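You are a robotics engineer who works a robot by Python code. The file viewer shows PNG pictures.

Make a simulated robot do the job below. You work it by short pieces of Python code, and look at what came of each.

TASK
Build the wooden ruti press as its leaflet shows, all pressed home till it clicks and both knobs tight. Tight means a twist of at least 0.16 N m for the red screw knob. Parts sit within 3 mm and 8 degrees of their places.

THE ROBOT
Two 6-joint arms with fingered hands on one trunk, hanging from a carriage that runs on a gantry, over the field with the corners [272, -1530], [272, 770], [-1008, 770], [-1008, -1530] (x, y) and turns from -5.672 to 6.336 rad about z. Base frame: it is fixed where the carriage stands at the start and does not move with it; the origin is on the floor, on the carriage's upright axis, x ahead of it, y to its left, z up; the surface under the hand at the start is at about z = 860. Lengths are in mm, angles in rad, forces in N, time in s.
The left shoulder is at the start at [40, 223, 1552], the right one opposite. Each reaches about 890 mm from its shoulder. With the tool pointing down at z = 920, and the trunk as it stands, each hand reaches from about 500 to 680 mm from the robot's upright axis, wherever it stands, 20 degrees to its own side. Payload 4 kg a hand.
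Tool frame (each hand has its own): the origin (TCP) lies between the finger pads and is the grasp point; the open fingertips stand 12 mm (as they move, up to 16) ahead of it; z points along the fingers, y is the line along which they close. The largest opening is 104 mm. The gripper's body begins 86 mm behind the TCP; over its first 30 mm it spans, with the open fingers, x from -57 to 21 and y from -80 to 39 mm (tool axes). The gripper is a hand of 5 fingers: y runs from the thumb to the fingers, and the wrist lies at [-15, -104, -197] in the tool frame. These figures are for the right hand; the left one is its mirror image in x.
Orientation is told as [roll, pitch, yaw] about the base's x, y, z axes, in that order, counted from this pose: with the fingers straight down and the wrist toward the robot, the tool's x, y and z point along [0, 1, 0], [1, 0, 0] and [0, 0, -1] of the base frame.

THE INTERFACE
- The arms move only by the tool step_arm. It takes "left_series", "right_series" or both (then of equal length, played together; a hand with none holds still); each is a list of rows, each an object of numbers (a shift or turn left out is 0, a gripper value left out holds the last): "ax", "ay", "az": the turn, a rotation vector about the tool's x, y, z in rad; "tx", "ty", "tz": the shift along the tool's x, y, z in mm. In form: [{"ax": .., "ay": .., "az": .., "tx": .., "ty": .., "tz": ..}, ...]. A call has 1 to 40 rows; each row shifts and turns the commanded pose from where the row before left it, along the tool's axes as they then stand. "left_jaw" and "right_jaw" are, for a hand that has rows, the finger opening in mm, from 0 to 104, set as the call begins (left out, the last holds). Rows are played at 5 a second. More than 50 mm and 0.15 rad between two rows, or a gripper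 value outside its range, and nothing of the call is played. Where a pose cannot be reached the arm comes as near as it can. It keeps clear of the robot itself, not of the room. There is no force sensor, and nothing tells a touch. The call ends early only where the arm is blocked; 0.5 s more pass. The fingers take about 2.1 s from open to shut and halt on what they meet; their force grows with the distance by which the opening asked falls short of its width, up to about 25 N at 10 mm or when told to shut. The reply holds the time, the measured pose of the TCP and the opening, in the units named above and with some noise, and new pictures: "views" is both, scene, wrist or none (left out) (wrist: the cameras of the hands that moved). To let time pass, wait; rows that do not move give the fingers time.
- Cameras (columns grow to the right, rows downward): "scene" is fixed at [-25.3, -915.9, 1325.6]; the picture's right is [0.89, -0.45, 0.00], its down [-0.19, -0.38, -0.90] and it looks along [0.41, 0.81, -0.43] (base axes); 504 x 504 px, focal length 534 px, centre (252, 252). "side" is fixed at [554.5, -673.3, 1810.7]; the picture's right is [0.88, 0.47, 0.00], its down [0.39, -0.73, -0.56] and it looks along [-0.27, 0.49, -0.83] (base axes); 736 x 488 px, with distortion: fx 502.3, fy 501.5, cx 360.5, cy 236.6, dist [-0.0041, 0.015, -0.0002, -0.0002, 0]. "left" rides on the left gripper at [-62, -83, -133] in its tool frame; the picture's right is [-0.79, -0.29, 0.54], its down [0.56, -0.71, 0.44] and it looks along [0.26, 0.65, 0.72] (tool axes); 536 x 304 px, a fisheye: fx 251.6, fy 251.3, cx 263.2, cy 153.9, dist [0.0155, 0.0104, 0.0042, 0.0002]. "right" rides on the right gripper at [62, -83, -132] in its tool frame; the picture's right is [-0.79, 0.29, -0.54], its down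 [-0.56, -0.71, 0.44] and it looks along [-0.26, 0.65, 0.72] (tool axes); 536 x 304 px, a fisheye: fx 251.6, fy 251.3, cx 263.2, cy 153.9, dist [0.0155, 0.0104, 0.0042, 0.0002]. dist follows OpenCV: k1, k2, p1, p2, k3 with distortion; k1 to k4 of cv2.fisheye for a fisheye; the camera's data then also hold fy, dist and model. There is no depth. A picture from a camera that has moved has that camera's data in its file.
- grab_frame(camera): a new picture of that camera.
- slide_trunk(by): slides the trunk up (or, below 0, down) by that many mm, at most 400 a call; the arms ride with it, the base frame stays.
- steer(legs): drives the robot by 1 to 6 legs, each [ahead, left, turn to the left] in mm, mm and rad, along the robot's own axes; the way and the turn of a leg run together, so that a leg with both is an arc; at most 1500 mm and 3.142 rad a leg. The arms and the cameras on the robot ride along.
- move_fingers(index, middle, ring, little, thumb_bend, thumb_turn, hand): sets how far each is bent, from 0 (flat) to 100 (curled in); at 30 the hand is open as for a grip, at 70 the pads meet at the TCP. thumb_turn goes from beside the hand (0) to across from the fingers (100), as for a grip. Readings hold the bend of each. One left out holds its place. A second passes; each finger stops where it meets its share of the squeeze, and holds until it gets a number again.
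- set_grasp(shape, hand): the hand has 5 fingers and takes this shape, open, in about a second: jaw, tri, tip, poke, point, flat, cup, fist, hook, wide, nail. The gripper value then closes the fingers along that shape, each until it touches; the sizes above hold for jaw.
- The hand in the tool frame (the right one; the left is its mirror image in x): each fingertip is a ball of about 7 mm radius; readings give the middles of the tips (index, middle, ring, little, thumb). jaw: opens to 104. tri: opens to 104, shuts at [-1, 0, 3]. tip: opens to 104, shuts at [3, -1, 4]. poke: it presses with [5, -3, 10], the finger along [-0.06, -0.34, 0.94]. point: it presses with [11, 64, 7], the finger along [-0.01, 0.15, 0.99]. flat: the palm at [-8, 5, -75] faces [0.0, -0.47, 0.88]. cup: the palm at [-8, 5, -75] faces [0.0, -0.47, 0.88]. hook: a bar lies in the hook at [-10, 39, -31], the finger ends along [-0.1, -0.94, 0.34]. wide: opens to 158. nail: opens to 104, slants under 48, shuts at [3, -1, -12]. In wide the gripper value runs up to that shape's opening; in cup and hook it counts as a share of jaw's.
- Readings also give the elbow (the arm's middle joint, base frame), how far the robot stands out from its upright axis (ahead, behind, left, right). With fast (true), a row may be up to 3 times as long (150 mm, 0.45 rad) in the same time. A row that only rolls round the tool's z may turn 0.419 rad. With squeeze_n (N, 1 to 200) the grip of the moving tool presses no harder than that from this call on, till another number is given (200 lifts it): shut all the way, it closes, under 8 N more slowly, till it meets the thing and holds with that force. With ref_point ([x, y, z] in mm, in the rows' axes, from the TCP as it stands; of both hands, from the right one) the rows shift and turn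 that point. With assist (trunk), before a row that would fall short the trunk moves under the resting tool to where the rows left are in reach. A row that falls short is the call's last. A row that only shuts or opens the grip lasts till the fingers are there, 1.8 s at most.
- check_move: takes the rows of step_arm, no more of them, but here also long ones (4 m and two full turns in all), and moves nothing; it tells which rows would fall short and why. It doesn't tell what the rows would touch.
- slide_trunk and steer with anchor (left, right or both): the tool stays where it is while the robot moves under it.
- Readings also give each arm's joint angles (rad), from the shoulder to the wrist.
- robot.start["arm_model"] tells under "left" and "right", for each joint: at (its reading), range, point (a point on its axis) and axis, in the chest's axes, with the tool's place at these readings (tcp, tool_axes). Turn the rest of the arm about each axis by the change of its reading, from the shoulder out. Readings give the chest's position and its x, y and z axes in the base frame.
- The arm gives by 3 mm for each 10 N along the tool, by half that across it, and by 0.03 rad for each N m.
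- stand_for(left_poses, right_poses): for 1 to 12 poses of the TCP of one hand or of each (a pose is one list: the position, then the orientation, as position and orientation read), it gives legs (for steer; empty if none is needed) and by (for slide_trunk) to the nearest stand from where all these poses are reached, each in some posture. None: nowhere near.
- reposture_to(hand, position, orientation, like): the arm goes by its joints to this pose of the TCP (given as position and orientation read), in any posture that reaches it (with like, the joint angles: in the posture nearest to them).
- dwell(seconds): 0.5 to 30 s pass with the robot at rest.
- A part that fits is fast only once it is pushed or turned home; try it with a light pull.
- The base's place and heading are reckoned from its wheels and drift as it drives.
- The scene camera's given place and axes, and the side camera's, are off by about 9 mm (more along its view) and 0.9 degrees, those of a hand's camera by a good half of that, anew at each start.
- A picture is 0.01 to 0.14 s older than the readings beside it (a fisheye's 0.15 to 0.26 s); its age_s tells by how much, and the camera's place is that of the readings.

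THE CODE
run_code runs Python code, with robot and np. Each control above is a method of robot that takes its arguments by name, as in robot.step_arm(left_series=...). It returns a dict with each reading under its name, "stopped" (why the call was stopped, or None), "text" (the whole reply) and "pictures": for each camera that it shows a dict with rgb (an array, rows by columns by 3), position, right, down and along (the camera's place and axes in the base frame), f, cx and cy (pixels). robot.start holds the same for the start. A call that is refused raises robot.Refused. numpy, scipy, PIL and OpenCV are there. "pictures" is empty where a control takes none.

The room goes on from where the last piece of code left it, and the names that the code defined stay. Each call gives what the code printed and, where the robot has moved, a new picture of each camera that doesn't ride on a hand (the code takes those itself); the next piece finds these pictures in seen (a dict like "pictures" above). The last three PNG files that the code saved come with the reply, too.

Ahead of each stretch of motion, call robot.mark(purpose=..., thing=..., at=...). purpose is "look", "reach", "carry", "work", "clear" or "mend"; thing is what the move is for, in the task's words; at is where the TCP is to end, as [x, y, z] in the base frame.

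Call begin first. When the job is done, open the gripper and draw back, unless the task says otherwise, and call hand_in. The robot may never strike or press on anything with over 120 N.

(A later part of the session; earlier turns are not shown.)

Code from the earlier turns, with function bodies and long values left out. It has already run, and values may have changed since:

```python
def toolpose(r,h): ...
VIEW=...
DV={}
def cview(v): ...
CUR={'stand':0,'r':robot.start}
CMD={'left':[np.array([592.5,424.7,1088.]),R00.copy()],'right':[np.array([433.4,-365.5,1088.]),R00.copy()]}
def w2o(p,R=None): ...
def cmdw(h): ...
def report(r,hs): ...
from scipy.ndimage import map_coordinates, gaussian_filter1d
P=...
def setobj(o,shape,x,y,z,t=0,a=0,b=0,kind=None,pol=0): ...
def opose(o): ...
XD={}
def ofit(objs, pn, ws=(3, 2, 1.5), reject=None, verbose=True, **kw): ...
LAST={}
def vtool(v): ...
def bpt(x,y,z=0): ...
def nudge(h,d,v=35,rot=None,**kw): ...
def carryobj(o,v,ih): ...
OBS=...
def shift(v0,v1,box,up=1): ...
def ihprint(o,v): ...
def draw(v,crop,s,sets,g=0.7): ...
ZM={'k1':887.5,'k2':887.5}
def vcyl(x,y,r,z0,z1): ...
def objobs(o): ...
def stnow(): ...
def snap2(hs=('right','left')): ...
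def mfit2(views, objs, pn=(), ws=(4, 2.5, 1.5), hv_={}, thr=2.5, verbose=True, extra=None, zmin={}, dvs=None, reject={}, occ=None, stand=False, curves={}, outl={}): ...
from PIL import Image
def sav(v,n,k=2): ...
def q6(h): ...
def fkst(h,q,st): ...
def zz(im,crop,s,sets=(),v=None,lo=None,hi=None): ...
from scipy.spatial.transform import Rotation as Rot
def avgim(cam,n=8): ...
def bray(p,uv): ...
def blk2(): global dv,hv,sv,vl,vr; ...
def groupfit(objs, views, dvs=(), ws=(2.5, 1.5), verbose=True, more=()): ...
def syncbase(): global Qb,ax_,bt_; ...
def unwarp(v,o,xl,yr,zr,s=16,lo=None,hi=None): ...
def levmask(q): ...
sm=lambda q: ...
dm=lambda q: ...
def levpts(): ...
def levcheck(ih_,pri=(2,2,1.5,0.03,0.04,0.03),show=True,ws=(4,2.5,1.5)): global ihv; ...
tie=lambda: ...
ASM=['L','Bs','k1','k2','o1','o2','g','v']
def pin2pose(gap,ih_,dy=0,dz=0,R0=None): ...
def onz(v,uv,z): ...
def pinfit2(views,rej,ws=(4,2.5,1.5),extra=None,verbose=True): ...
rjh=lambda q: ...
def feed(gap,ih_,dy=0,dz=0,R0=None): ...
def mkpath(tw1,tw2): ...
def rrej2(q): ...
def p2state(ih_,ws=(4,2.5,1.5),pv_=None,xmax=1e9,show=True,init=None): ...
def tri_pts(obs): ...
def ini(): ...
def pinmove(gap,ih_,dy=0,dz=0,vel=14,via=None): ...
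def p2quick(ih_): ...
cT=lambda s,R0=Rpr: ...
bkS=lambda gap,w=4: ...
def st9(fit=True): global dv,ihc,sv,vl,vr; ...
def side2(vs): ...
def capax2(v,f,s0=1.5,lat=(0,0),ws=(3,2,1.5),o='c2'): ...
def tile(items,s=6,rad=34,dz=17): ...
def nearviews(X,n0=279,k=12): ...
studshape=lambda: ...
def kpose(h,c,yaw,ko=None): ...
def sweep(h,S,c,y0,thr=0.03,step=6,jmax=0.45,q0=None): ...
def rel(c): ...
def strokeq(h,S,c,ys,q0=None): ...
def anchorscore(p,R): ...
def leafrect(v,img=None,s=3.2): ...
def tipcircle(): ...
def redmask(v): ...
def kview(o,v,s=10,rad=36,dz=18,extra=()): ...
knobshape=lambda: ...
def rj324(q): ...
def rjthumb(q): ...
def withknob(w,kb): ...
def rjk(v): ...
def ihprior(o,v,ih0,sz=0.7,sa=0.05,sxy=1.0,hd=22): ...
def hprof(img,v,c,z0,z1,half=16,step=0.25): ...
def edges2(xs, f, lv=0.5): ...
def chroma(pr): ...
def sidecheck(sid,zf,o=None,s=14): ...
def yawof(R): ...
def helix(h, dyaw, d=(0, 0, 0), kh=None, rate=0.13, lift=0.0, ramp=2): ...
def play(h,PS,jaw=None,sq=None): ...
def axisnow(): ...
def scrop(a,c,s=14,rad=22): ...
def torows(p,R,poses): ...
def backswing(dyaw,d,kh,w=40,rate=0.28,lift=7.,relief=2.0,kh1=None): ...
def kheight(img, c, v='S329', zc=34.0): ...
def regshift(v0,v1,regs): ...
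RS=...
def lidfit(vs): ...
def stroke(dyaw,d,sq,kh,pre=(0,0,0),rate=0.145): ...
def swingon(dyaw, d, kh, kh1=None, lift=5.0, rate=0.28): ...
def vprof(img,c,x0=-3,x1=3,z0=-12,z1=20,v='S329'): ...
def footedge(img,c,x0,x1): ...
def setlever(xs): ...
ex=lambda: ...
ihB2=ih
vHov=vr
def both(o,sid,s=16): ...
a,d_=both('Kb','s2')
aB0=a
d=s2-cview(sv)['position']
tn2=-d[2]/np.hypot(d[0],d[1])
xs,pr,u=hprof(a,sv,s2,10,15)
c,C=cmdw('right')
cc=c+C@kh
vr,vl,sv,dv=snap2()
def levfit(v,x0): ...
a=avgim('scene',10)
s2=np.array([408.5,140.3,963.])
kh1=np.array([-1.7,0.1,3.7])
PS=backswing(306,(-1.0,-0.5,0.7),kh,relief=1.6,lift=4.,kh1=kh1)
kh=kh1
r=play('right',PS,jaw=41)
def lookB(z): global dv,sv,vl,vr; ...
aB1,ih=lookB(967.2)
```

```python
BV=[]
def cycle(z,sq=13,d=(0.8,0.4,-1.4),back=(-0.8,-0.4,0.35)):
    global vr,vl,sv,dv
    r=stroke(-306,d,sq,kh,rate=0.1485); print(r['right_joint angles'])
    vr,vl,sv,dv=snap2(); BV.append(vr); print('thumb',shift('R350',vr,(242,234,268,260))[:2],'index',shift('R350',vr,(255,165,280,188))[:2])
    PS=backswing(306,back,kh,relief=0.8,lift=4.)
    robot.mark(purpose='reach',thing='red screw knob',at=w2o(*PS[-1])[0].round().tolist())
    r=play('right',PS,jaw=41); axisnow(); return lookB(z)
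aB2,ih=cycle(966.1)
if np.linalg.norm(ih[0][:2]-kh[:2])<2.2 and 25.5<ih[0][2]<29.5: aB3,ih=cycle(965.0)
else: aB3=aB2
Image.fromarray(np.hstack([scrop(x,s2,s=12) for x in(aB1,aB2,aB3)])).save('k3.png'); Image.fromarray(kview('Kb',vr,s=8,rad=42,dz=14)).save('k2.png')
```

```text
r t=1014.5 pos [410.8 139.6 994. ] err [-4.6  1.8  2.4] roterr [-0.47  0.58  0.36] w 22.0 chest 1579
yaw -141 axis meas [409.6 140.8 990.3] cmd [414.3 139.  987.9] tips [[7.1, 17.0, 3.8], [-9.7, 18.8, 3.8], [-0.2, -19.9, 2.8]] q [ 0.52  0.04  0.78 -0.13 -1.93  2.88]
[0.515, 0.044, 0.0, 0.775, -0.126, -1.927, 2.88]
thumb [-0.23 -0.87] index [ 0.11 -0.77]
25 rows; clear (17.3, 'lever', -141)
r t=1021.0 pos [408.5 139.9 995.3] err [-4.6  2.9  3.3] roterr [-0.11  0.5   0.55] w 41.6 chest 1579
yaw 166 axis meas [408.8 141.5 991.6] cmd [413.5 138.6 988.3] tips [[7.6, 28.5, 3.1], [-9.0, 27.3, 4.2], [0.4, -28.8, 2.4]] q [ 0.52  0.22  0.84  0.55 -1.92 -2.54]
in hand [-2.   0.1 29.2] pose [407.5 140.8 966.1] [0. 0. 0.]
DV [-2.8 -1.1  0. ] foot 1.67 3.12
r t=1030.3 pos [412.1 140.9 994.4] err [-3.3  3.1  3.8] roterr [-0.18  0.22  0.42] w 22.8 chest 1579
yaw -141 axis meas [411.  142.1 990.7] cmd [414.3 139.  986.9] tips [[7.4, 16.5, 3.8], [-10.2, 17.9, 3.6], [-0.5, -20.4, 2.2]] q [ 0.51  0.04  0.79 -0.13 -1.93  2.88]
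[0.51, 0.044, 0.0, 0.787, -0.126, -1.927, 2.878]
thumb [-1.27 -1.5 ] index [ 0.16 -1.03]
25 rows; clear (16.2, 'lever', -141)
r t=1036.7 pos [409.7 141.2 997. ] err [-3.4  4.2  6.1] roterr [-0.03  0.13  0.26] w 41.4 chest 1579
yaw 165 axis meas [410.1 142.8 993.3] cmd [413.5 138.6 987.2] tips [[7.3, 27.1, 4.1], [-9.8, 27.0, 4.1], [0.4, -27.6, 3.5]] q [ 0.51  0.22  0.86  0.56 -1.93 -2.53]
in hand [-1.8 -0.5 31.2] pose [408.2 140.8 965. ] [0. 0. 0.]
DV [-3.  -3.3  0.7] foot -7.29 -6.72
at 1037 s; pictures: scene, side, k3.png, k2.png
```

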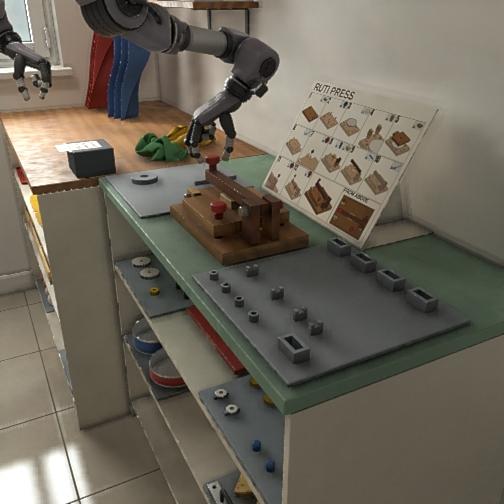

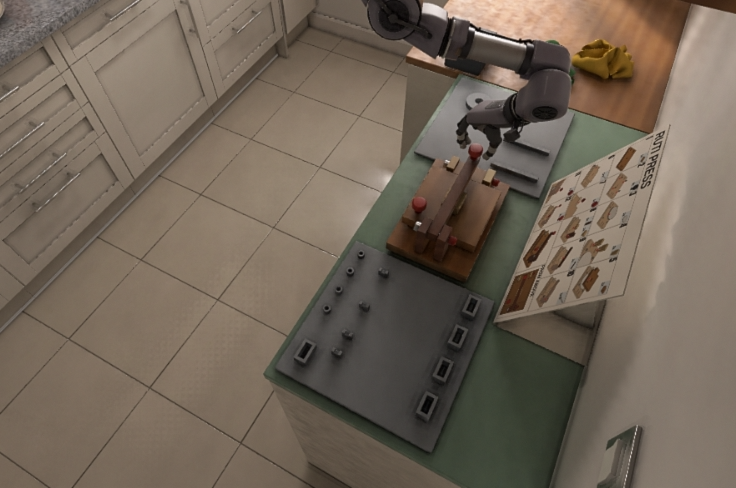

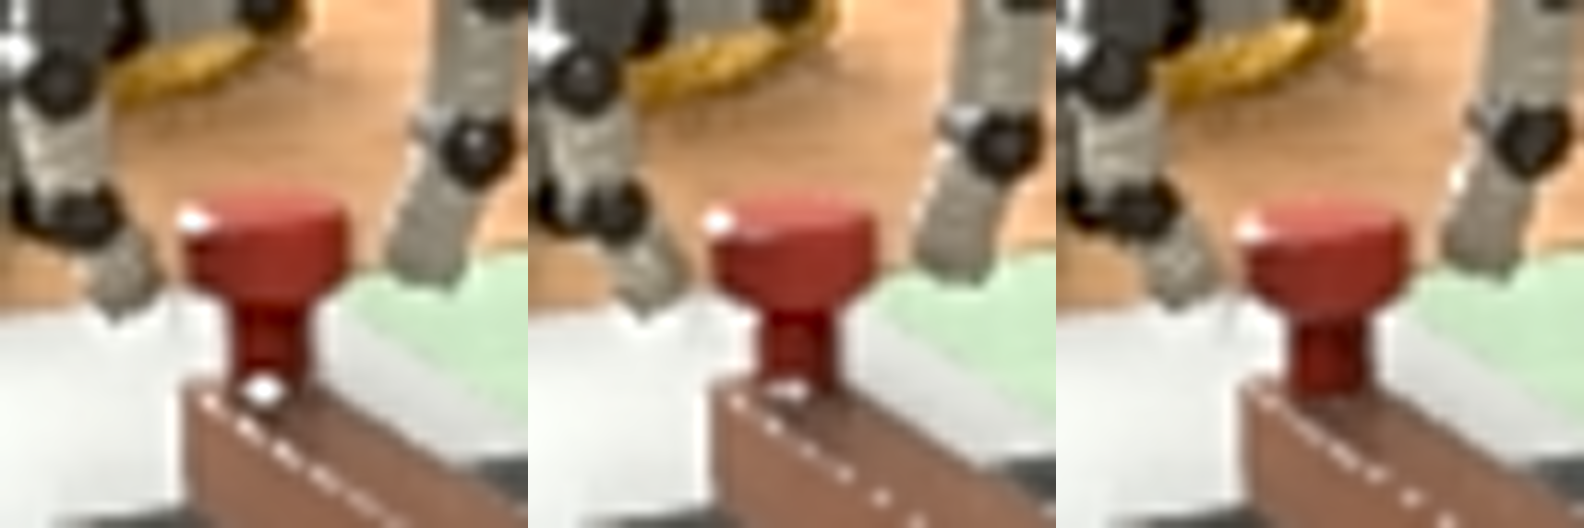

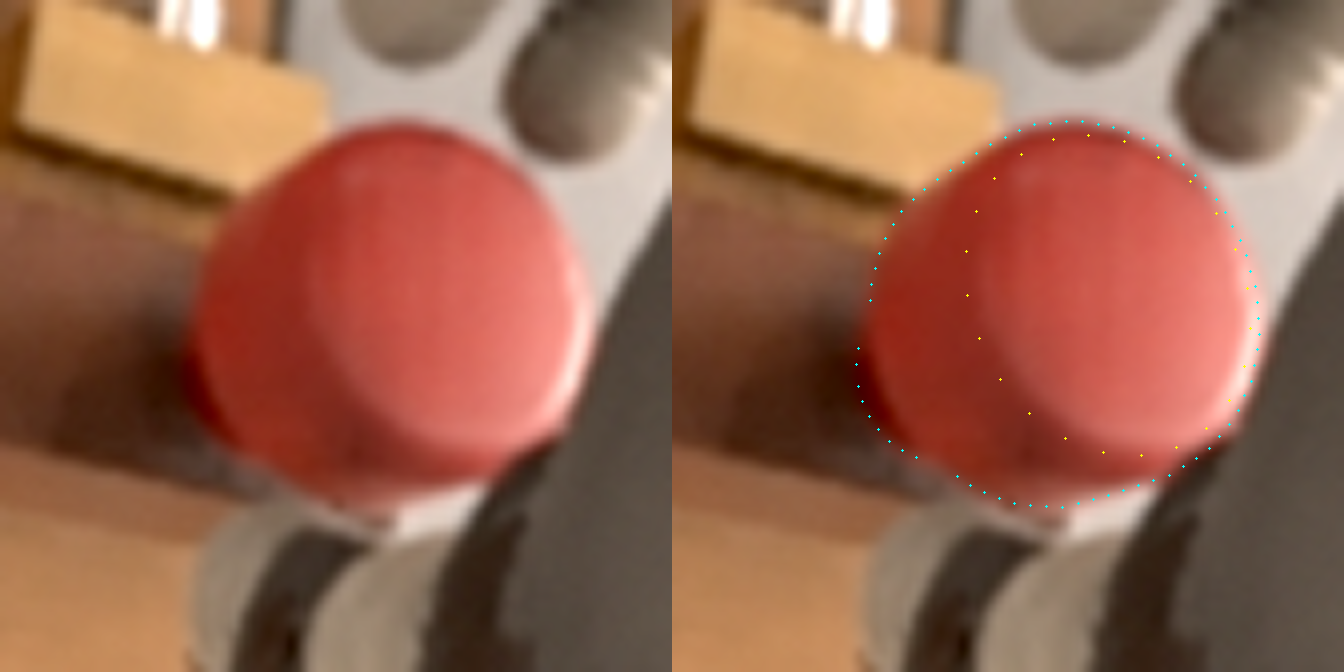

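```python
for rows in([{}],[{'tz':0.04}]*40,[{'tz':1.6}],[{'tz':0.14}]*40,[{'tz':5.6}],[{'tx':0.24}]*40,[{'tx':9.6}]):
    print(len(rows),rows[0],robot.check_move(right_series=rows)['text'].split('frame):')[-1])
r=robot.check_move(right_series=[{}]); print({k:v for k,v in r.items() if k not in('pictures',)})
c,C=CMD['right']; print((c+np.array(CUR['r']['right_fingertips'])@C.T).round(1))
p,R=toolpose(CUR['r'],'right'); print((p+np.array(CUR['r']['right_fingertips'])@R.T).round(1))
```

```text
1 {}  [[380.0, 137.0, 991.0], [384.0, 154.0, 991.0], [422.0, 161.0, 1051.0], [429.0, 176.0, 1057.0], [435.0, 131.0, 992.0]]
40 {'tz': 0.04}  [[380.0, 137.0, 991.0], [384.0, 154.0, 991.0], [422.0, 161.0, 1051.0], [429.0, 176.0, 1057.0], [435.0, 131.0, 992.0]]
1 {'tz': 1.6}  [[380.0, 137.0, 990.0], [384.0, 154.0, 990.0], [422.0, 161.0, 1050.0], [429.0, 176.0, 1055.0], [435.0, 131.0, 990.0]]
40 {'tz': 0.14}  [[380.0, 137.0, 987.0], [384.0, 154.0, 987.0], [422.0, 161.0, 1047.0], [429.0, 176.0, 1053.0], [435.0, 131.0, 988.0]]
1 {'tz': 5.6}  [[380.0, 137.0, 986.0], [384.0, 154.0, 986.0], [422.0, 161.0, 1046.0], [429.0, 176.0, 1051.0], [435.0, 131.0, 986.0]]
40 {'tx': 0.24}  [[378.0, 129.0, 991.0], [382.0, 147.0, 991.0], [420.0, 154.0, 1051.0], [427.0, 168.0, 1057.0], [433.0, 123.0, 992.0]]
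1 {'tx': 9.6}  [[377.0, 128.0, 991.0], [382.0, 145.0, 991.0], [419.0, 152.0, 1051.0], [426.0, 167.0, 1057.0], [432.0, 121.0, 992.0]]
{'stopped': None, 'text': 'every row is in reach\nright fingertips at the last pose, as now bent (base frame): [[380.0, 137.0, 991.0], [384.0, 154.0, 991.0], [422.0, 161.0, 1051.0], [429.0, 176.0, 1057.0], [435.0, 131.0, 992.0]]', 'every row is in reach': '', 'right fingertips at the last pose, as now bent (base frame)': [[380.0, 137.0, 991.0], [384.0, 154.0, 991.0], [422.0, 161.0, 1051.0], [429.0, 176.0, 1057.0], [435.0, 131.0, 992.0]]}
[[ 383.4  135.   986.8]
 [ 388.   151.4  986.8]
 [ 425.1  157.9 1046.9]
 [ 431.6  173.4 1052.5]
 [ 438.1  127.4  987.4]]
[[ 380.   139.   993. ]
 [ 384.5  155.6  992.9]
 [ 421.7  162.2 1053. ]
 [ 428.2  177.7 1058.5]
 [ 434.7  131.8  993.4]]
at 1037 s; pictures: scene, side
```

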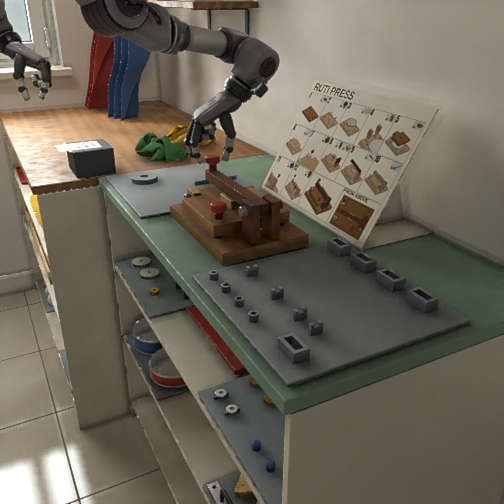

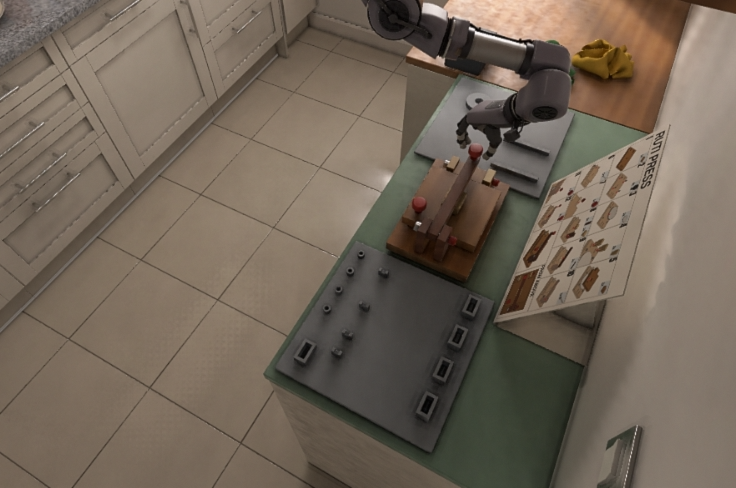

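```python
KEY='right fingertips at the last pose, as now bent (base frame)'
def ft(rows): return np.array(robot.check_move(right_series=rows)[KEY])
for rows in([{'tx':300}],[{'az':0.0004}]*39+[{'tx':300}],[{'az':0.0156},{'tx':300}],[{'az':0.004}]*39+[{'tx':300}],[{'az':0.156},{'tx':300}],[{'az':0.0014}]*39+[{'tx':300}],[{'az':0.0546},{'tx':300}]):
    try: print(len(rows),rows[0],ft(rows)[0])
    except Exception as e: print(len(rows),rows[0],'err',e)
try: print(robot.check_move(right_series=[{'tx':3000}])['text'])
except Exception as e: print(e)
```

```text
1 {'tx': 300} [ 303. -153.  993.]
40 {'az': 0.0004} [ 299. -152.  993.]
2 {'az': 0.0156} [ 299. -152.  993.]
40 {'az': 0.004} [ 259. -133.  993.]
2 {'az': 0.156} [ 259. -133.  993.]
40 {'az': 0.0014} [ 288. -147.  993.]
2 {'az': 0.0546} [ 288. -147.  993.]
3000 is not a number from -1500 to 1500
at 1037 s; pictures: scene, side
```

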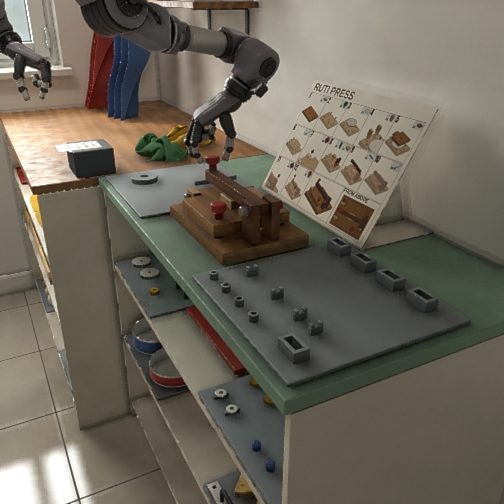

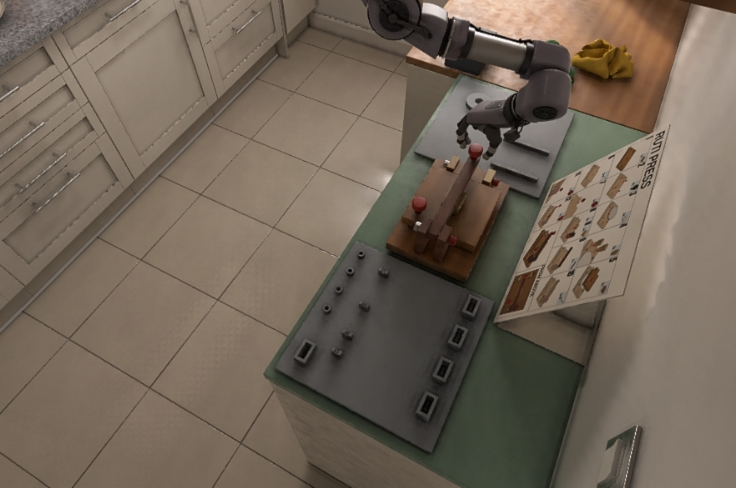

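```python
def resync():
    T=np.array(CUR['r']['right_fingertips']); c,C=CMD['right']; D=[]; A_=[];B_=[]
    for sh in([0,0,0],[150.3,0,0.3],[-150.6,0.2,0.6],[0.1,150.4,0.2],[0.7,-150.8,0.8],[0.4,0.5,-150.5]):
        X=ft([dict(zip(('tx','ty','tz'),map(float,sh)))]); A_.append(T+sh); B_.append(X)
    A_=np.vstack(A_);B_=np.vstack(B_); Rf=Rot.align_vectors(B_-B_.mean(0),A_-A_.mean(0))[0].as_matrix()
    pn_=(B_-A_@C.T).mean(0); print('drift',(pn_-c).round(2),'turn',np.degrees(Rot.from_matrix(Rf@C.T).as_rotvec()).round(2)); CMD['right'][0]=pn_
resync()
def torows(p,R,poses):
    rows=[]
    for q,Q_ in poses:
        t=np.round(R.T@(q-p),1); a_=Rot.from_matrix(R.T@Q_).as_rotvec(); a_[abs(a_)<1e-6]=0
        if np.linalg.norm(a_)>0.15: t=t*0
        rows.append(dict(ax=float(a_[0]),ay=float(a_[1]),az=float(a_[2]),tx=float(t[0]),ty=float(t[1]),tz=float(t[2]))); p,R=p+R@t,Q_
    return rows
report(CUR['r'],['right']); axisnow()
```

```text
drift [-3.29  2.83  4.56] turn [-0.11  0.34  0.29]
r t=1036.7 pos [409.7 141.2 997. ] err [-0.1  1.4  1.5] roterr [-0.03  0.13  0.26] w 41.4 chest 1579
yaw 165 axis meas [410.1 142.8 993.3] cmd [410.2 141.4 991.8] tips [[7.3, 27.1, 4.1], [-9.8, 27.0, 4.1], [0.4, -27.6, 3.5]] q [ 0.51  0.22  0.86  0.56 -1.93 -2.53]
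at 1037 s; pictures: scene, side
```

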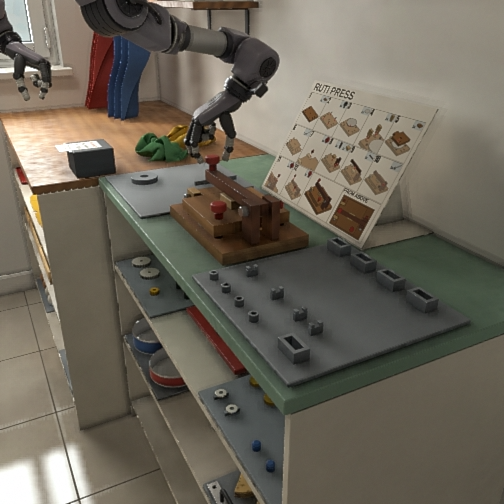

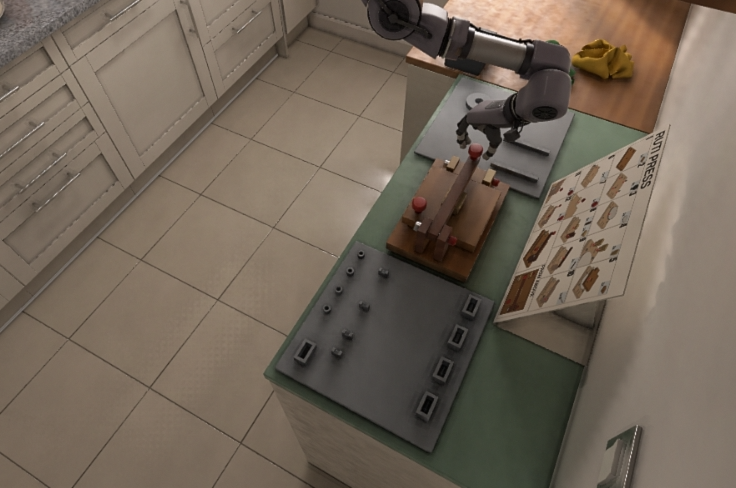

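```python
r=nudge('right',[0,0,-3.6],v=30)
aB4,ih=cycle(964.0,d=(0.2,0.0,-1.2),back=(-0.2,0.0,-0.3))
Image.fromarray(np.hstack([scrop(x,s2,s=12) for x in(aB2,aB3,aB4)])).save('k3.png'); Image.fromarray(kview('Kb',vr,s=8,rad=42,dz=14)).save('k2.png')
def topedge(img,c,zc):
    zs,pr=vprof(img,c,-6,6,zc-8,zc+8); f=pr[:,1]/pr.sum(1); dg=np.gradient(gaussian_filter1d(f,3)); i=dg[8:-8].argmax()+8; w_=np.clip(dg[max(i-14,0):i+15],0,None); return round(float((w_*zs[max(i-14,0):i+15]).sum()/w_.sum()),2)
print([topedge(x,s2,39) for x in(aB0,aB1,aB2,aB3,aB4)])
```

```text
r t=1037.4 pos [409.4 140.6 992. ] err [-0.4  0.8  0.1] roterr [-0.14  0.16  0.15] w 41.4 chest 1579
r t=1046.2 pos [411.7 140.4 990.5] err [ 0.2  0.2 -0.2] roterr [-0.15  0.1   0.24] w 24.9 chest 1579
yaw -141 axis meas [410.6 141.6 986.8] cmd [410.4 141.4 987. ] tips [[7.9, 17.5, 3.5], [-10.6, 17.6, 3.9], [-0.8, -20.8, 1.9]] q [ 0.52  0.04  0.76 -0.12 -1.91  2.88]
[0.515, 0.044, 0.0, 0.764, -0.122, -1.909, 2.885]
thumb [-0.35 -0.02] index [ 0.24 -1.39]
25 rows; clear (16.4, 'lever', -141)
r t=1052.4 pos [409.3 138.9 990.2] err [-0.5 -0.9 -0.2] roterr [0.13 0.26 0.26] w 42.3 chest 1579
yaw 165 axis meas [409.7 140.5 986.5] cmd [410.2 141.4 986.7] tips [[8.1, 27.7, 3.6], [-9.9, 28.4, 3.5], [-1.2, -27.7, 3.7]] q [ 0.52  0.22  0.82  0.55 -1.9  -2.55]
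in hand [-1.  -0.3 27. ] pose [407.9 140.7 964. ] [0. 0. 0.]
DV [-2.9 -1.   0.8] foot -7.34 -6.83
[32.96, 33.08, 37.93, 37.22, 35.67]
at 1052 s; pictures: scene, side, k3.png, k2.png
```

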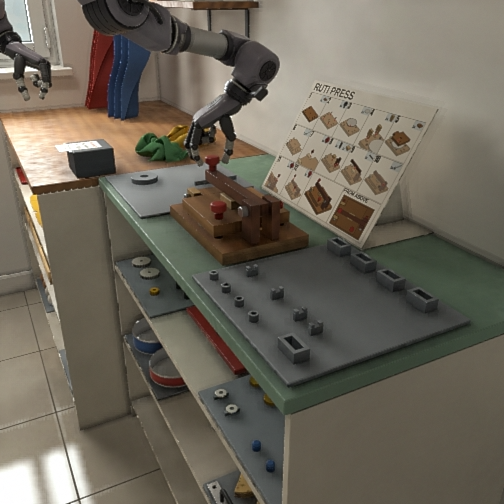

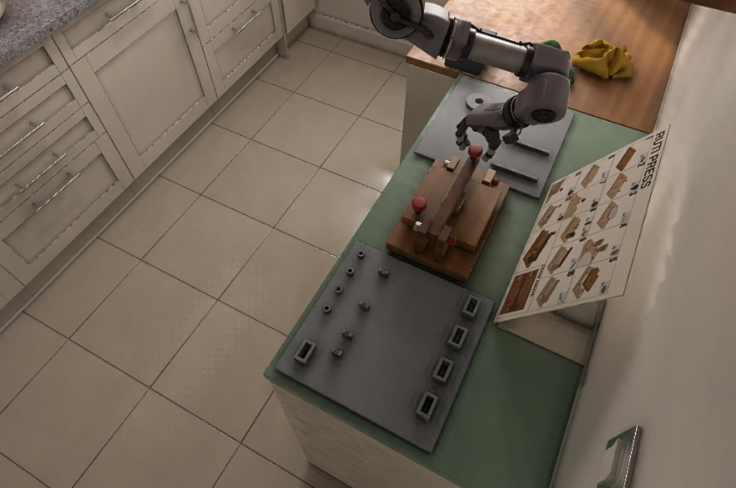

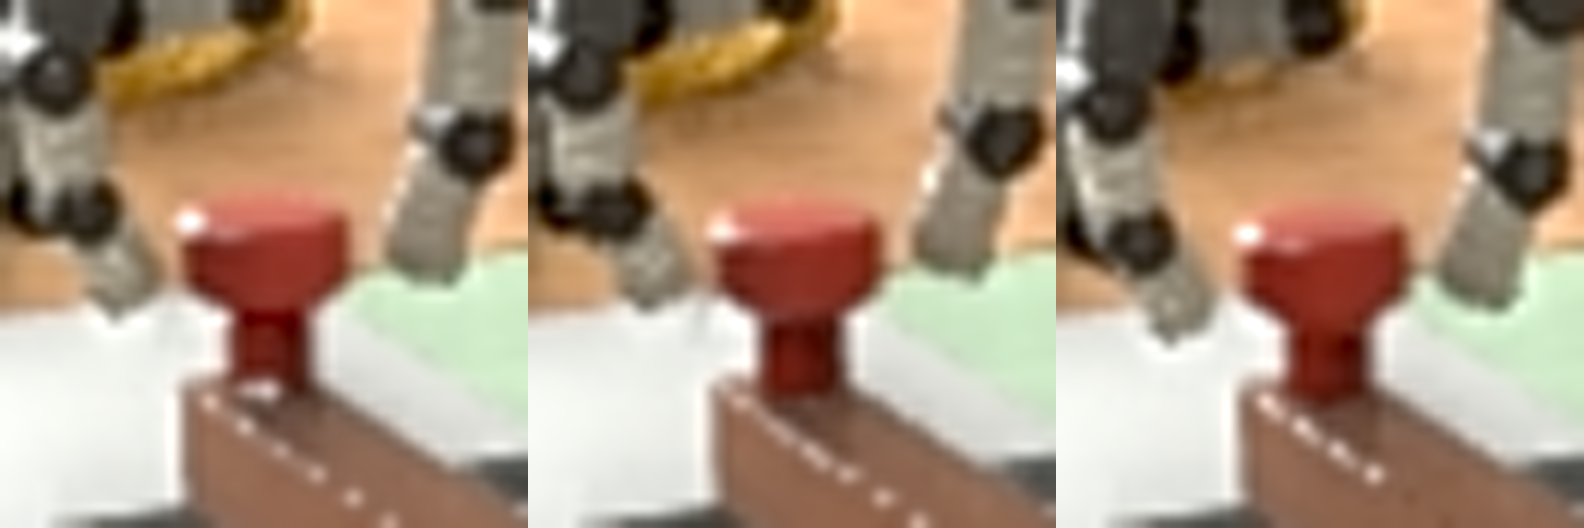

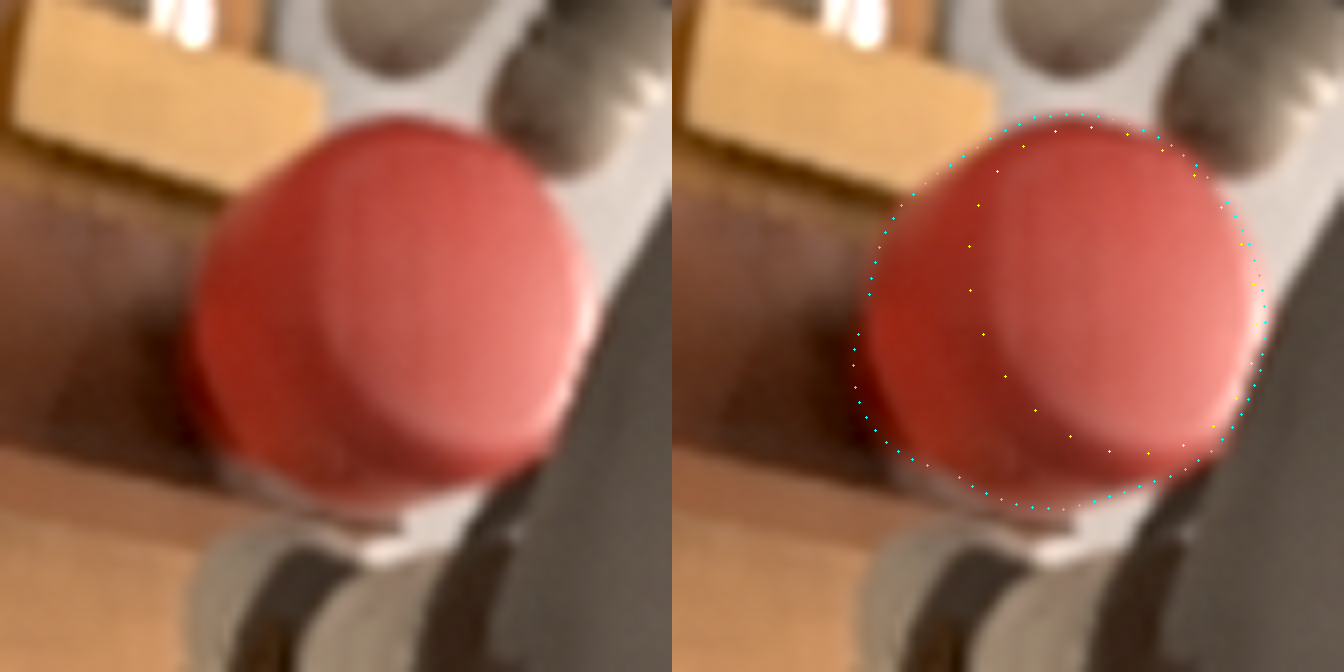

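```python
kh=np.array([-1.3,-0.1,3.7]); TV=[]
def twist():
    global vr,vl,sv,dv
    vr,vl,sv,dv=snap2(); TV.append(vr); t=shift(BV[-1],vr,(242,234,268,260))[:2]; i=shift(BV[-1],vr,(255,165,280,188))[:2]
    Mx=np.array([[0.79,0.56],[-0.29,0.71]]).T; tx=np.linalg.solve(Mx,t)*0.62; ix=np.linalg.solve(Mx,i)*0.68
    pm,Rm=fkst('right',q6('right'),stnow()); lag=(yawof(Rm)-yawof(cmdw('right')[1])+180)%360-180
    print(vr,'thumb -x,-y mm',tx.round(1),'index',ix.round(1),'lag by joints %.2f'%lag)
robot.mark(purpose='work',thing='red screw knob',at=w2o(*cmdw('right'))[0].round().tolist())
r=stroke(-150,(0.1,0.0,-0.8),18,kh); twist()
r=play('right',helix('right',-55,(0,0,-0.2),kh,rate=0.145,ramp=1)); axisnow(); twist()
Image.fromarray(np.hstack([zz(VIEW[v]['p']['rgb'],(215,160,305,270),5) for v in[BV[-1]]+TV])).save('k2.png')
```

```text
r t=1057.7 pos [410.  142.7 989.3] err [-0.1  0.4 -0.3] roterr [-0.22  0.59  0.49] w 23.8 chest 1579
yaw 15 axis meas [410.2 141.4 985.6] cmd [410.4 141.  985.9] tips [[6.6, 17.4, 4.1], [-10.0, 17.9, 2.9], [1.1, -19.1, 2.3]] q [-0.17  0.16  1.64 -0.   -0.85  0.27]
R358 thumb -x,-y mm [-0.9 -0.5] index [-0.7 -1.6] lag by joints 0.49
r t=1059.8 pos [412.  141.8 988.1] err [ 0.7 -0.2 -1.3] roterr [-0.26  0.22 -0.03] w 23.3 chest 1579
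yaw -40 axis meas [411.1 140.8 984.4] cmd [410.4 141.  985.7] tips [[6.6, 17.4, 4.1], [-10.0, 17.9, 2.9], [0.1, -20.3, 2.4]] q [-0.02 -0.04  1.4  -0.68 -1.19  1.35]
R359 thumb -x,-y mm [-0.3  0.1] index [-1.4 -1. ] lag by joints 0.01
at 1060 s; pictures: scene, side, k2.png
```

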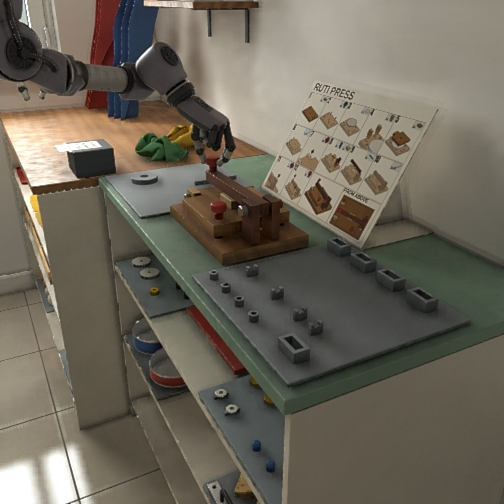

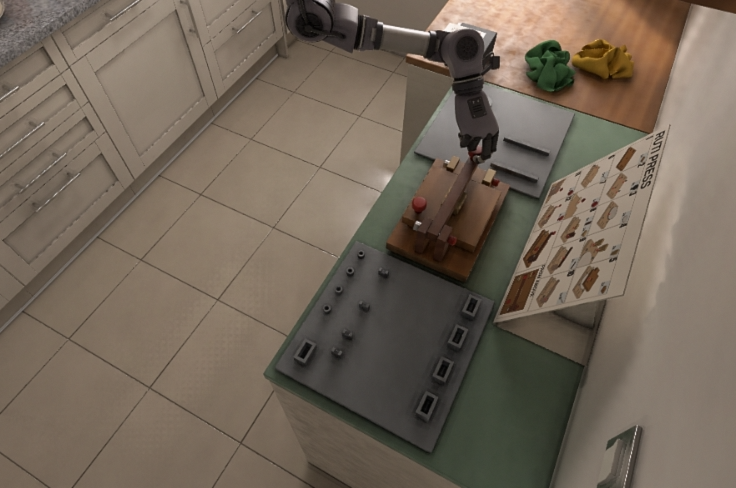

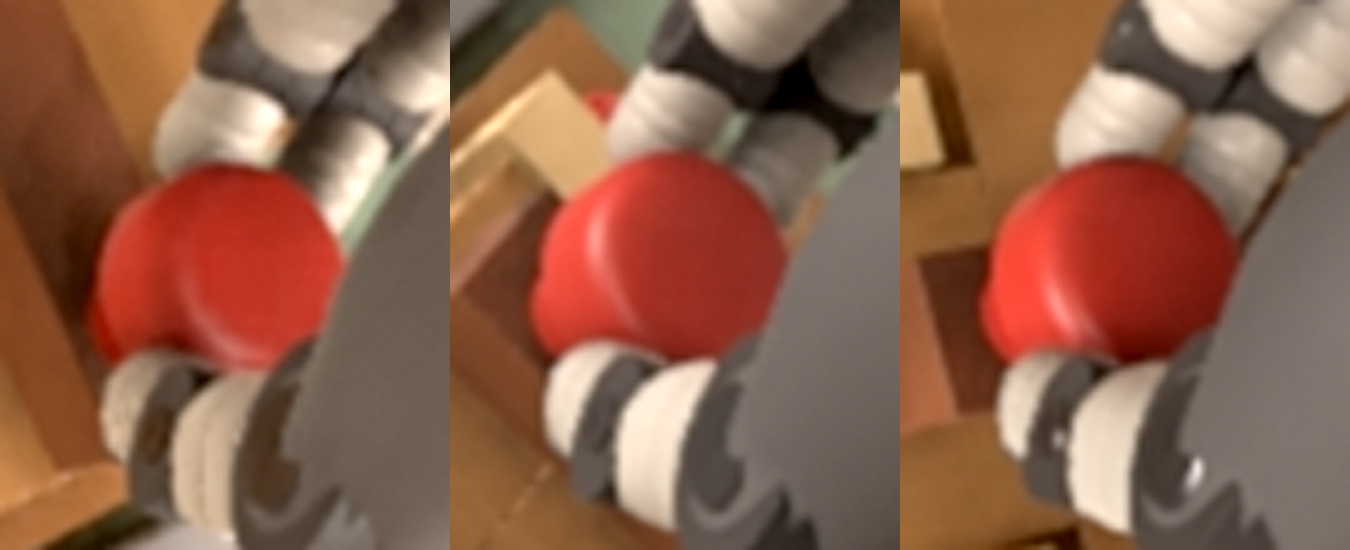

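```python
r=play('right',helix('right',-50,(0,0,-0.1),kh,rate=0.145,ramp=1)); axisnow(); twist()
Image.fromarray(np.hstack([zz(VIEW[v]['p']['rgb'],(215,160,305,270),5) for v in[BV[-1]]+TV[-2:]])).save('k2.png')
```

```text
r t=1061.7 pos [410.5 141.4 989.2] err [-1.1  0.5 -0.1] roterr [-0.17  0.34  0.75] w 23.4 chest 1579
yaw -89 axis meas [409.2 141.4 985.5] cmd [410.4 141.  985.6] tips [[7.3, 16.2, 2.8], [-9.7, 19.4, 3.1], [-4.2, -19.1, 1.9]] q [ 0.25 -0.05  1.09 -0.62 -1.66  2.09]
R360 thumb -x,-y mm [ 3.3 -1.4] index [-0.4  0.3] lag by joints 0.71
at 1062 s; pictures: scene, side, k2.png
```

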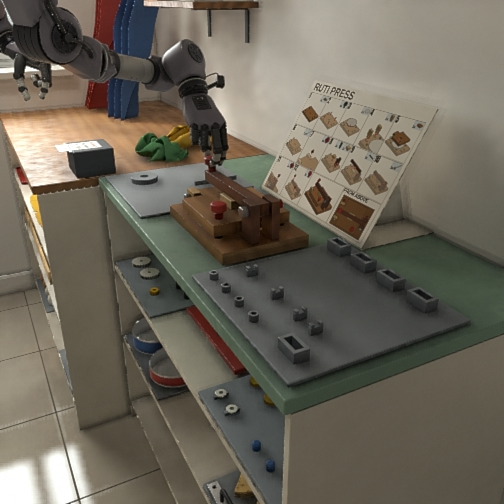

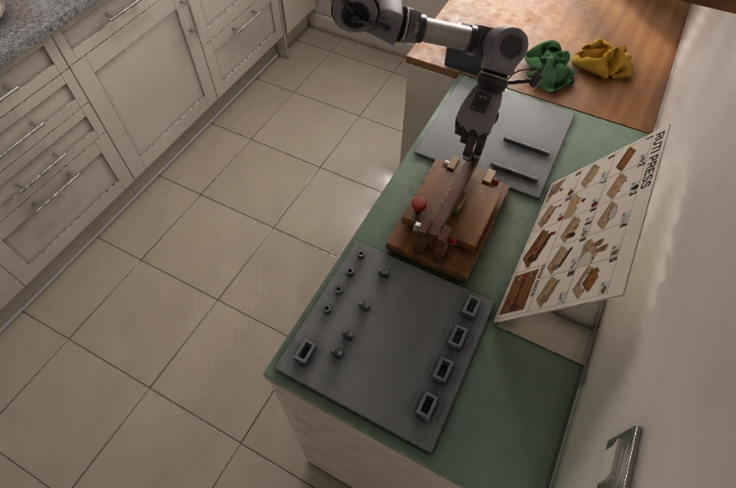

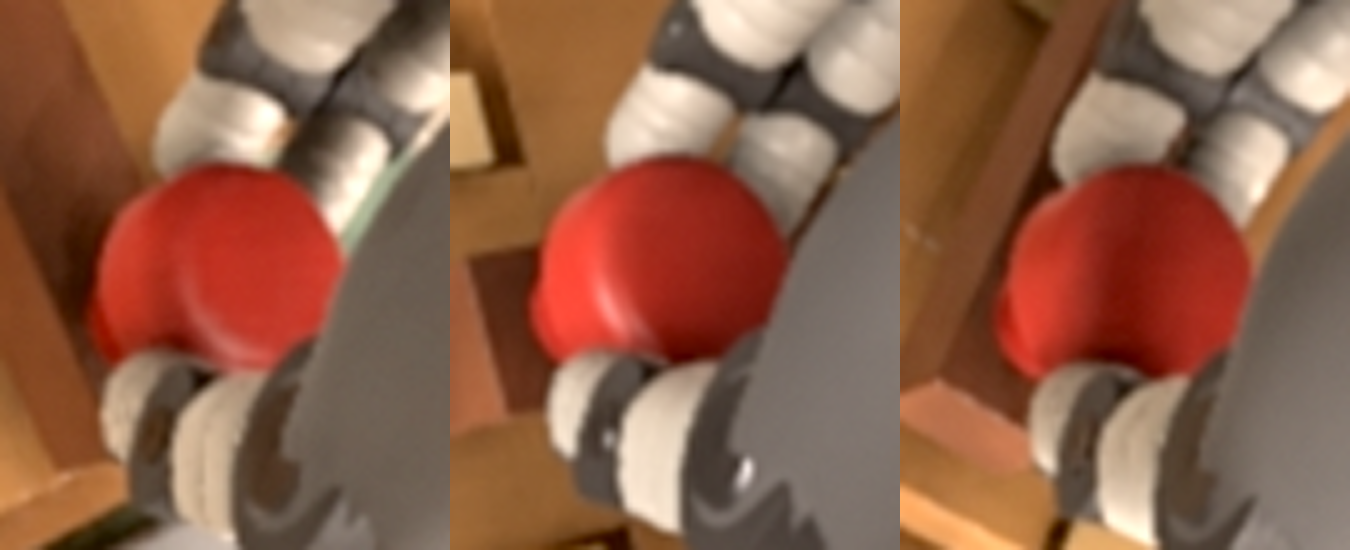

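```python
r=play('right',helix('right',-20,(0.5,0,0),kh,rate=0.1,ramp=1)); axisnow(); twist()
r=play('right',helix('right',-31,(0.3,0,0),kh,rate=0.1,ramp=1)); axisnow(); twist(); print(r['right_joint angles'])
Image.fromarray(np.hstack([zz(VIEW[v]['p']['rgb'],(215,160,305,270),5) for v in TV[-3:]])).save('k2.png')
s_=levfit(vr,407.5)
```

```text
r t=1063.1 pos [411.7 137.1 991.3] err [-0.3 -3.4  2. ] roterr [-0.84  0.37  0.3 ] w 16.4 chest 1580
yaw -110 axis meas [410.5 137.5 987.6] cmd [410.9 141.  985.6] tips [[5.9, 7.2, 0.9], [-10.0, 18.8, 3.5], [5.1, -8.4, 0.9]] q [ 0.37 -0.02  0.94 -0.47 -1.8   2.4 ]
R361 thumb -x,-y mm [-5.2 -9.9] index [1.3 6.4] lag by joints 0.16
r t=1064.9 pos [412.  128.7 991.3] err [  0.1 -11.3   2. ] roterr [-1.1   0.44  0.36] w 11.4 chest 1579
yaw -141 axis meas [411.3 129.6 987.6] cmd [411.2 141.  985.6] tips [[5.9, 6.8, 2.7], [-9.7, 17.4, 5.0], [3.0, -2.5, -1.3]] q [ 0.52  0.05  0.76 -0.13 -1.91  2.88]
R362 thumb -x,-y mm [ 0.  -0.1] index [1.9 9.1] lag by joints 0.42
[0.515, 0.052, 0.0, 0.756, -0.129, -1.913, 2.876]
n 999 med px 0.29 v.x=408.7(0.089) v.t=-0.0175(0.00086) L.x=409.8(0.051) L.t=-0.00314(0.00083) g.x=407.5(0.1)
{'L@R362': 349, 'Bs@R362': 310, 'k1@R362': 59, 'o1@R362': 38, 'o2@R362': 87, 'g@R362': 37, 'v@R362': 106} {'R362': [-2.2, -3.0, -0.8]}
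stud by lever [410.7 139.8 963. ] nominal [408.4 140.1 963.2]
at 1065 s; pictures: scene, side, k2.png, k.png
```

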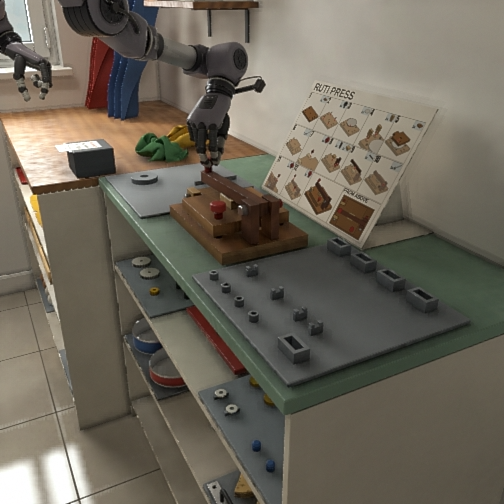

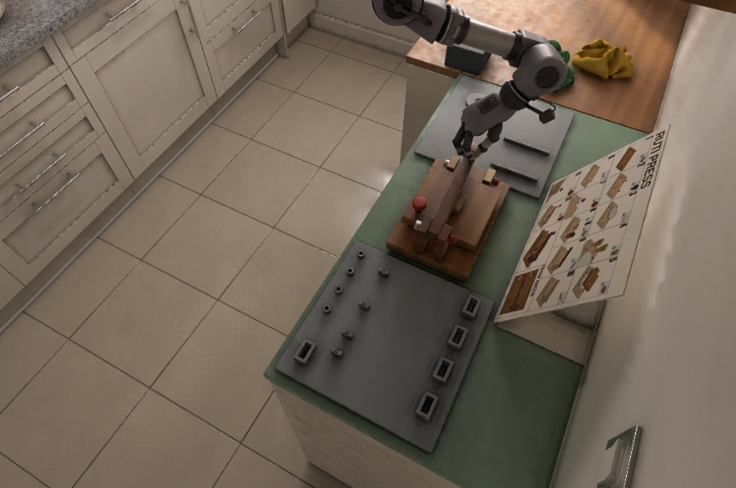

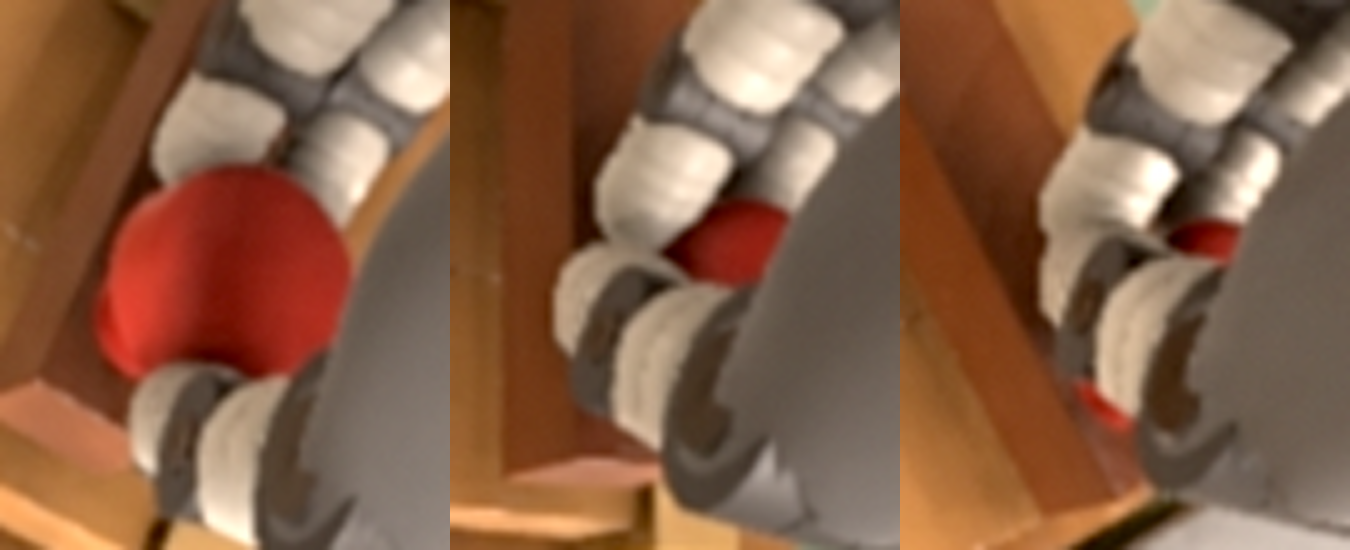

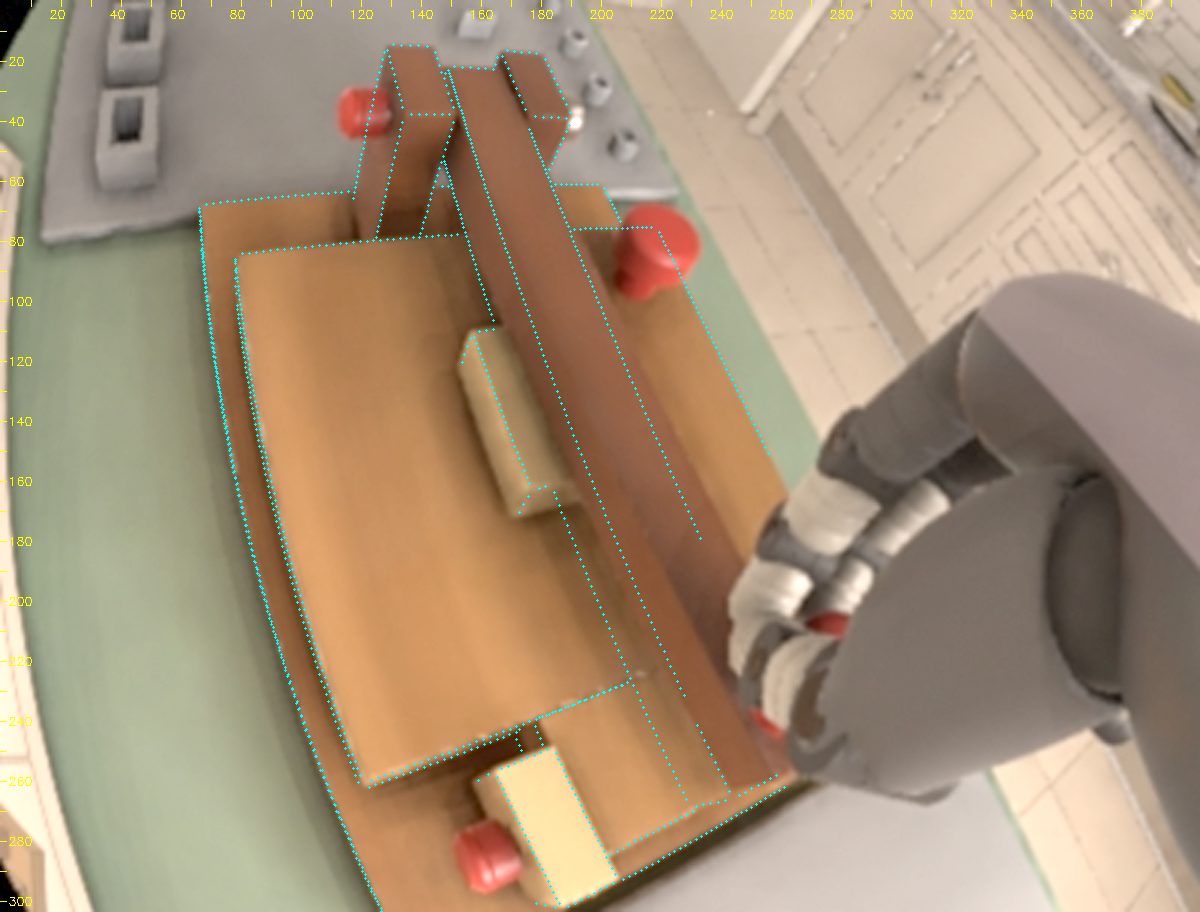

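```python
keep=[x.copy() for x in CMD['right']]; resync(); report(CUR['r'],['right'])
print(regshift('S345',sv,RS)); print(regshift('D345',dv,{'base near':(386,240,480,282),'posts':(412,225,462,268),'cheek1':(480,168,502,188)}))
a=avgim('scene',10); d_=avgim('side',8)
Image.fromarray(np.hstack([zz(aB4,(170,120,300,250),6),zz(a,(170,120,300,250),6)])).save('k.png')
Image.fromarray(np.hstack([zz(VIEW['D357']['p']['rgb'],(430,110,520,210),8),zz(d_,(430,110,520,210),8)])).save('k2.png')
Image.fromarray(np.hstack([zz(VIEW[v]['p']['rgb'],(290,10,400,100),7) for v in('L357',vl)])).save('k3.png')
```

```text
drift [-0.07  0.1  -0.17] turn [-0.11  0.43  0.27]
r t=1064.9 pos [412.  128.7 991.3] err [  0.2 -11.4   2.2] roterr [-1.1   0.44  0.36] w 11.4 chest 1579
{'base near': [-0.28, -0.15], 'base right': [-0.48, -0.09], 'base far': [-0.41, -0.03], 'posts': [-0.75, -0.44], 'lid near': [-0.37, -0.1], 'lid right': [-0.52, -0.2], 'lid far': [0.24, -0.39]}
{'base near': [0.07, -0.36], 'posts': [0.21, -0.88], 'cheek1': [0.23, -0.45]}
at 1065 s; pictures: scene, side, k.png, k2.png, k3.png
```

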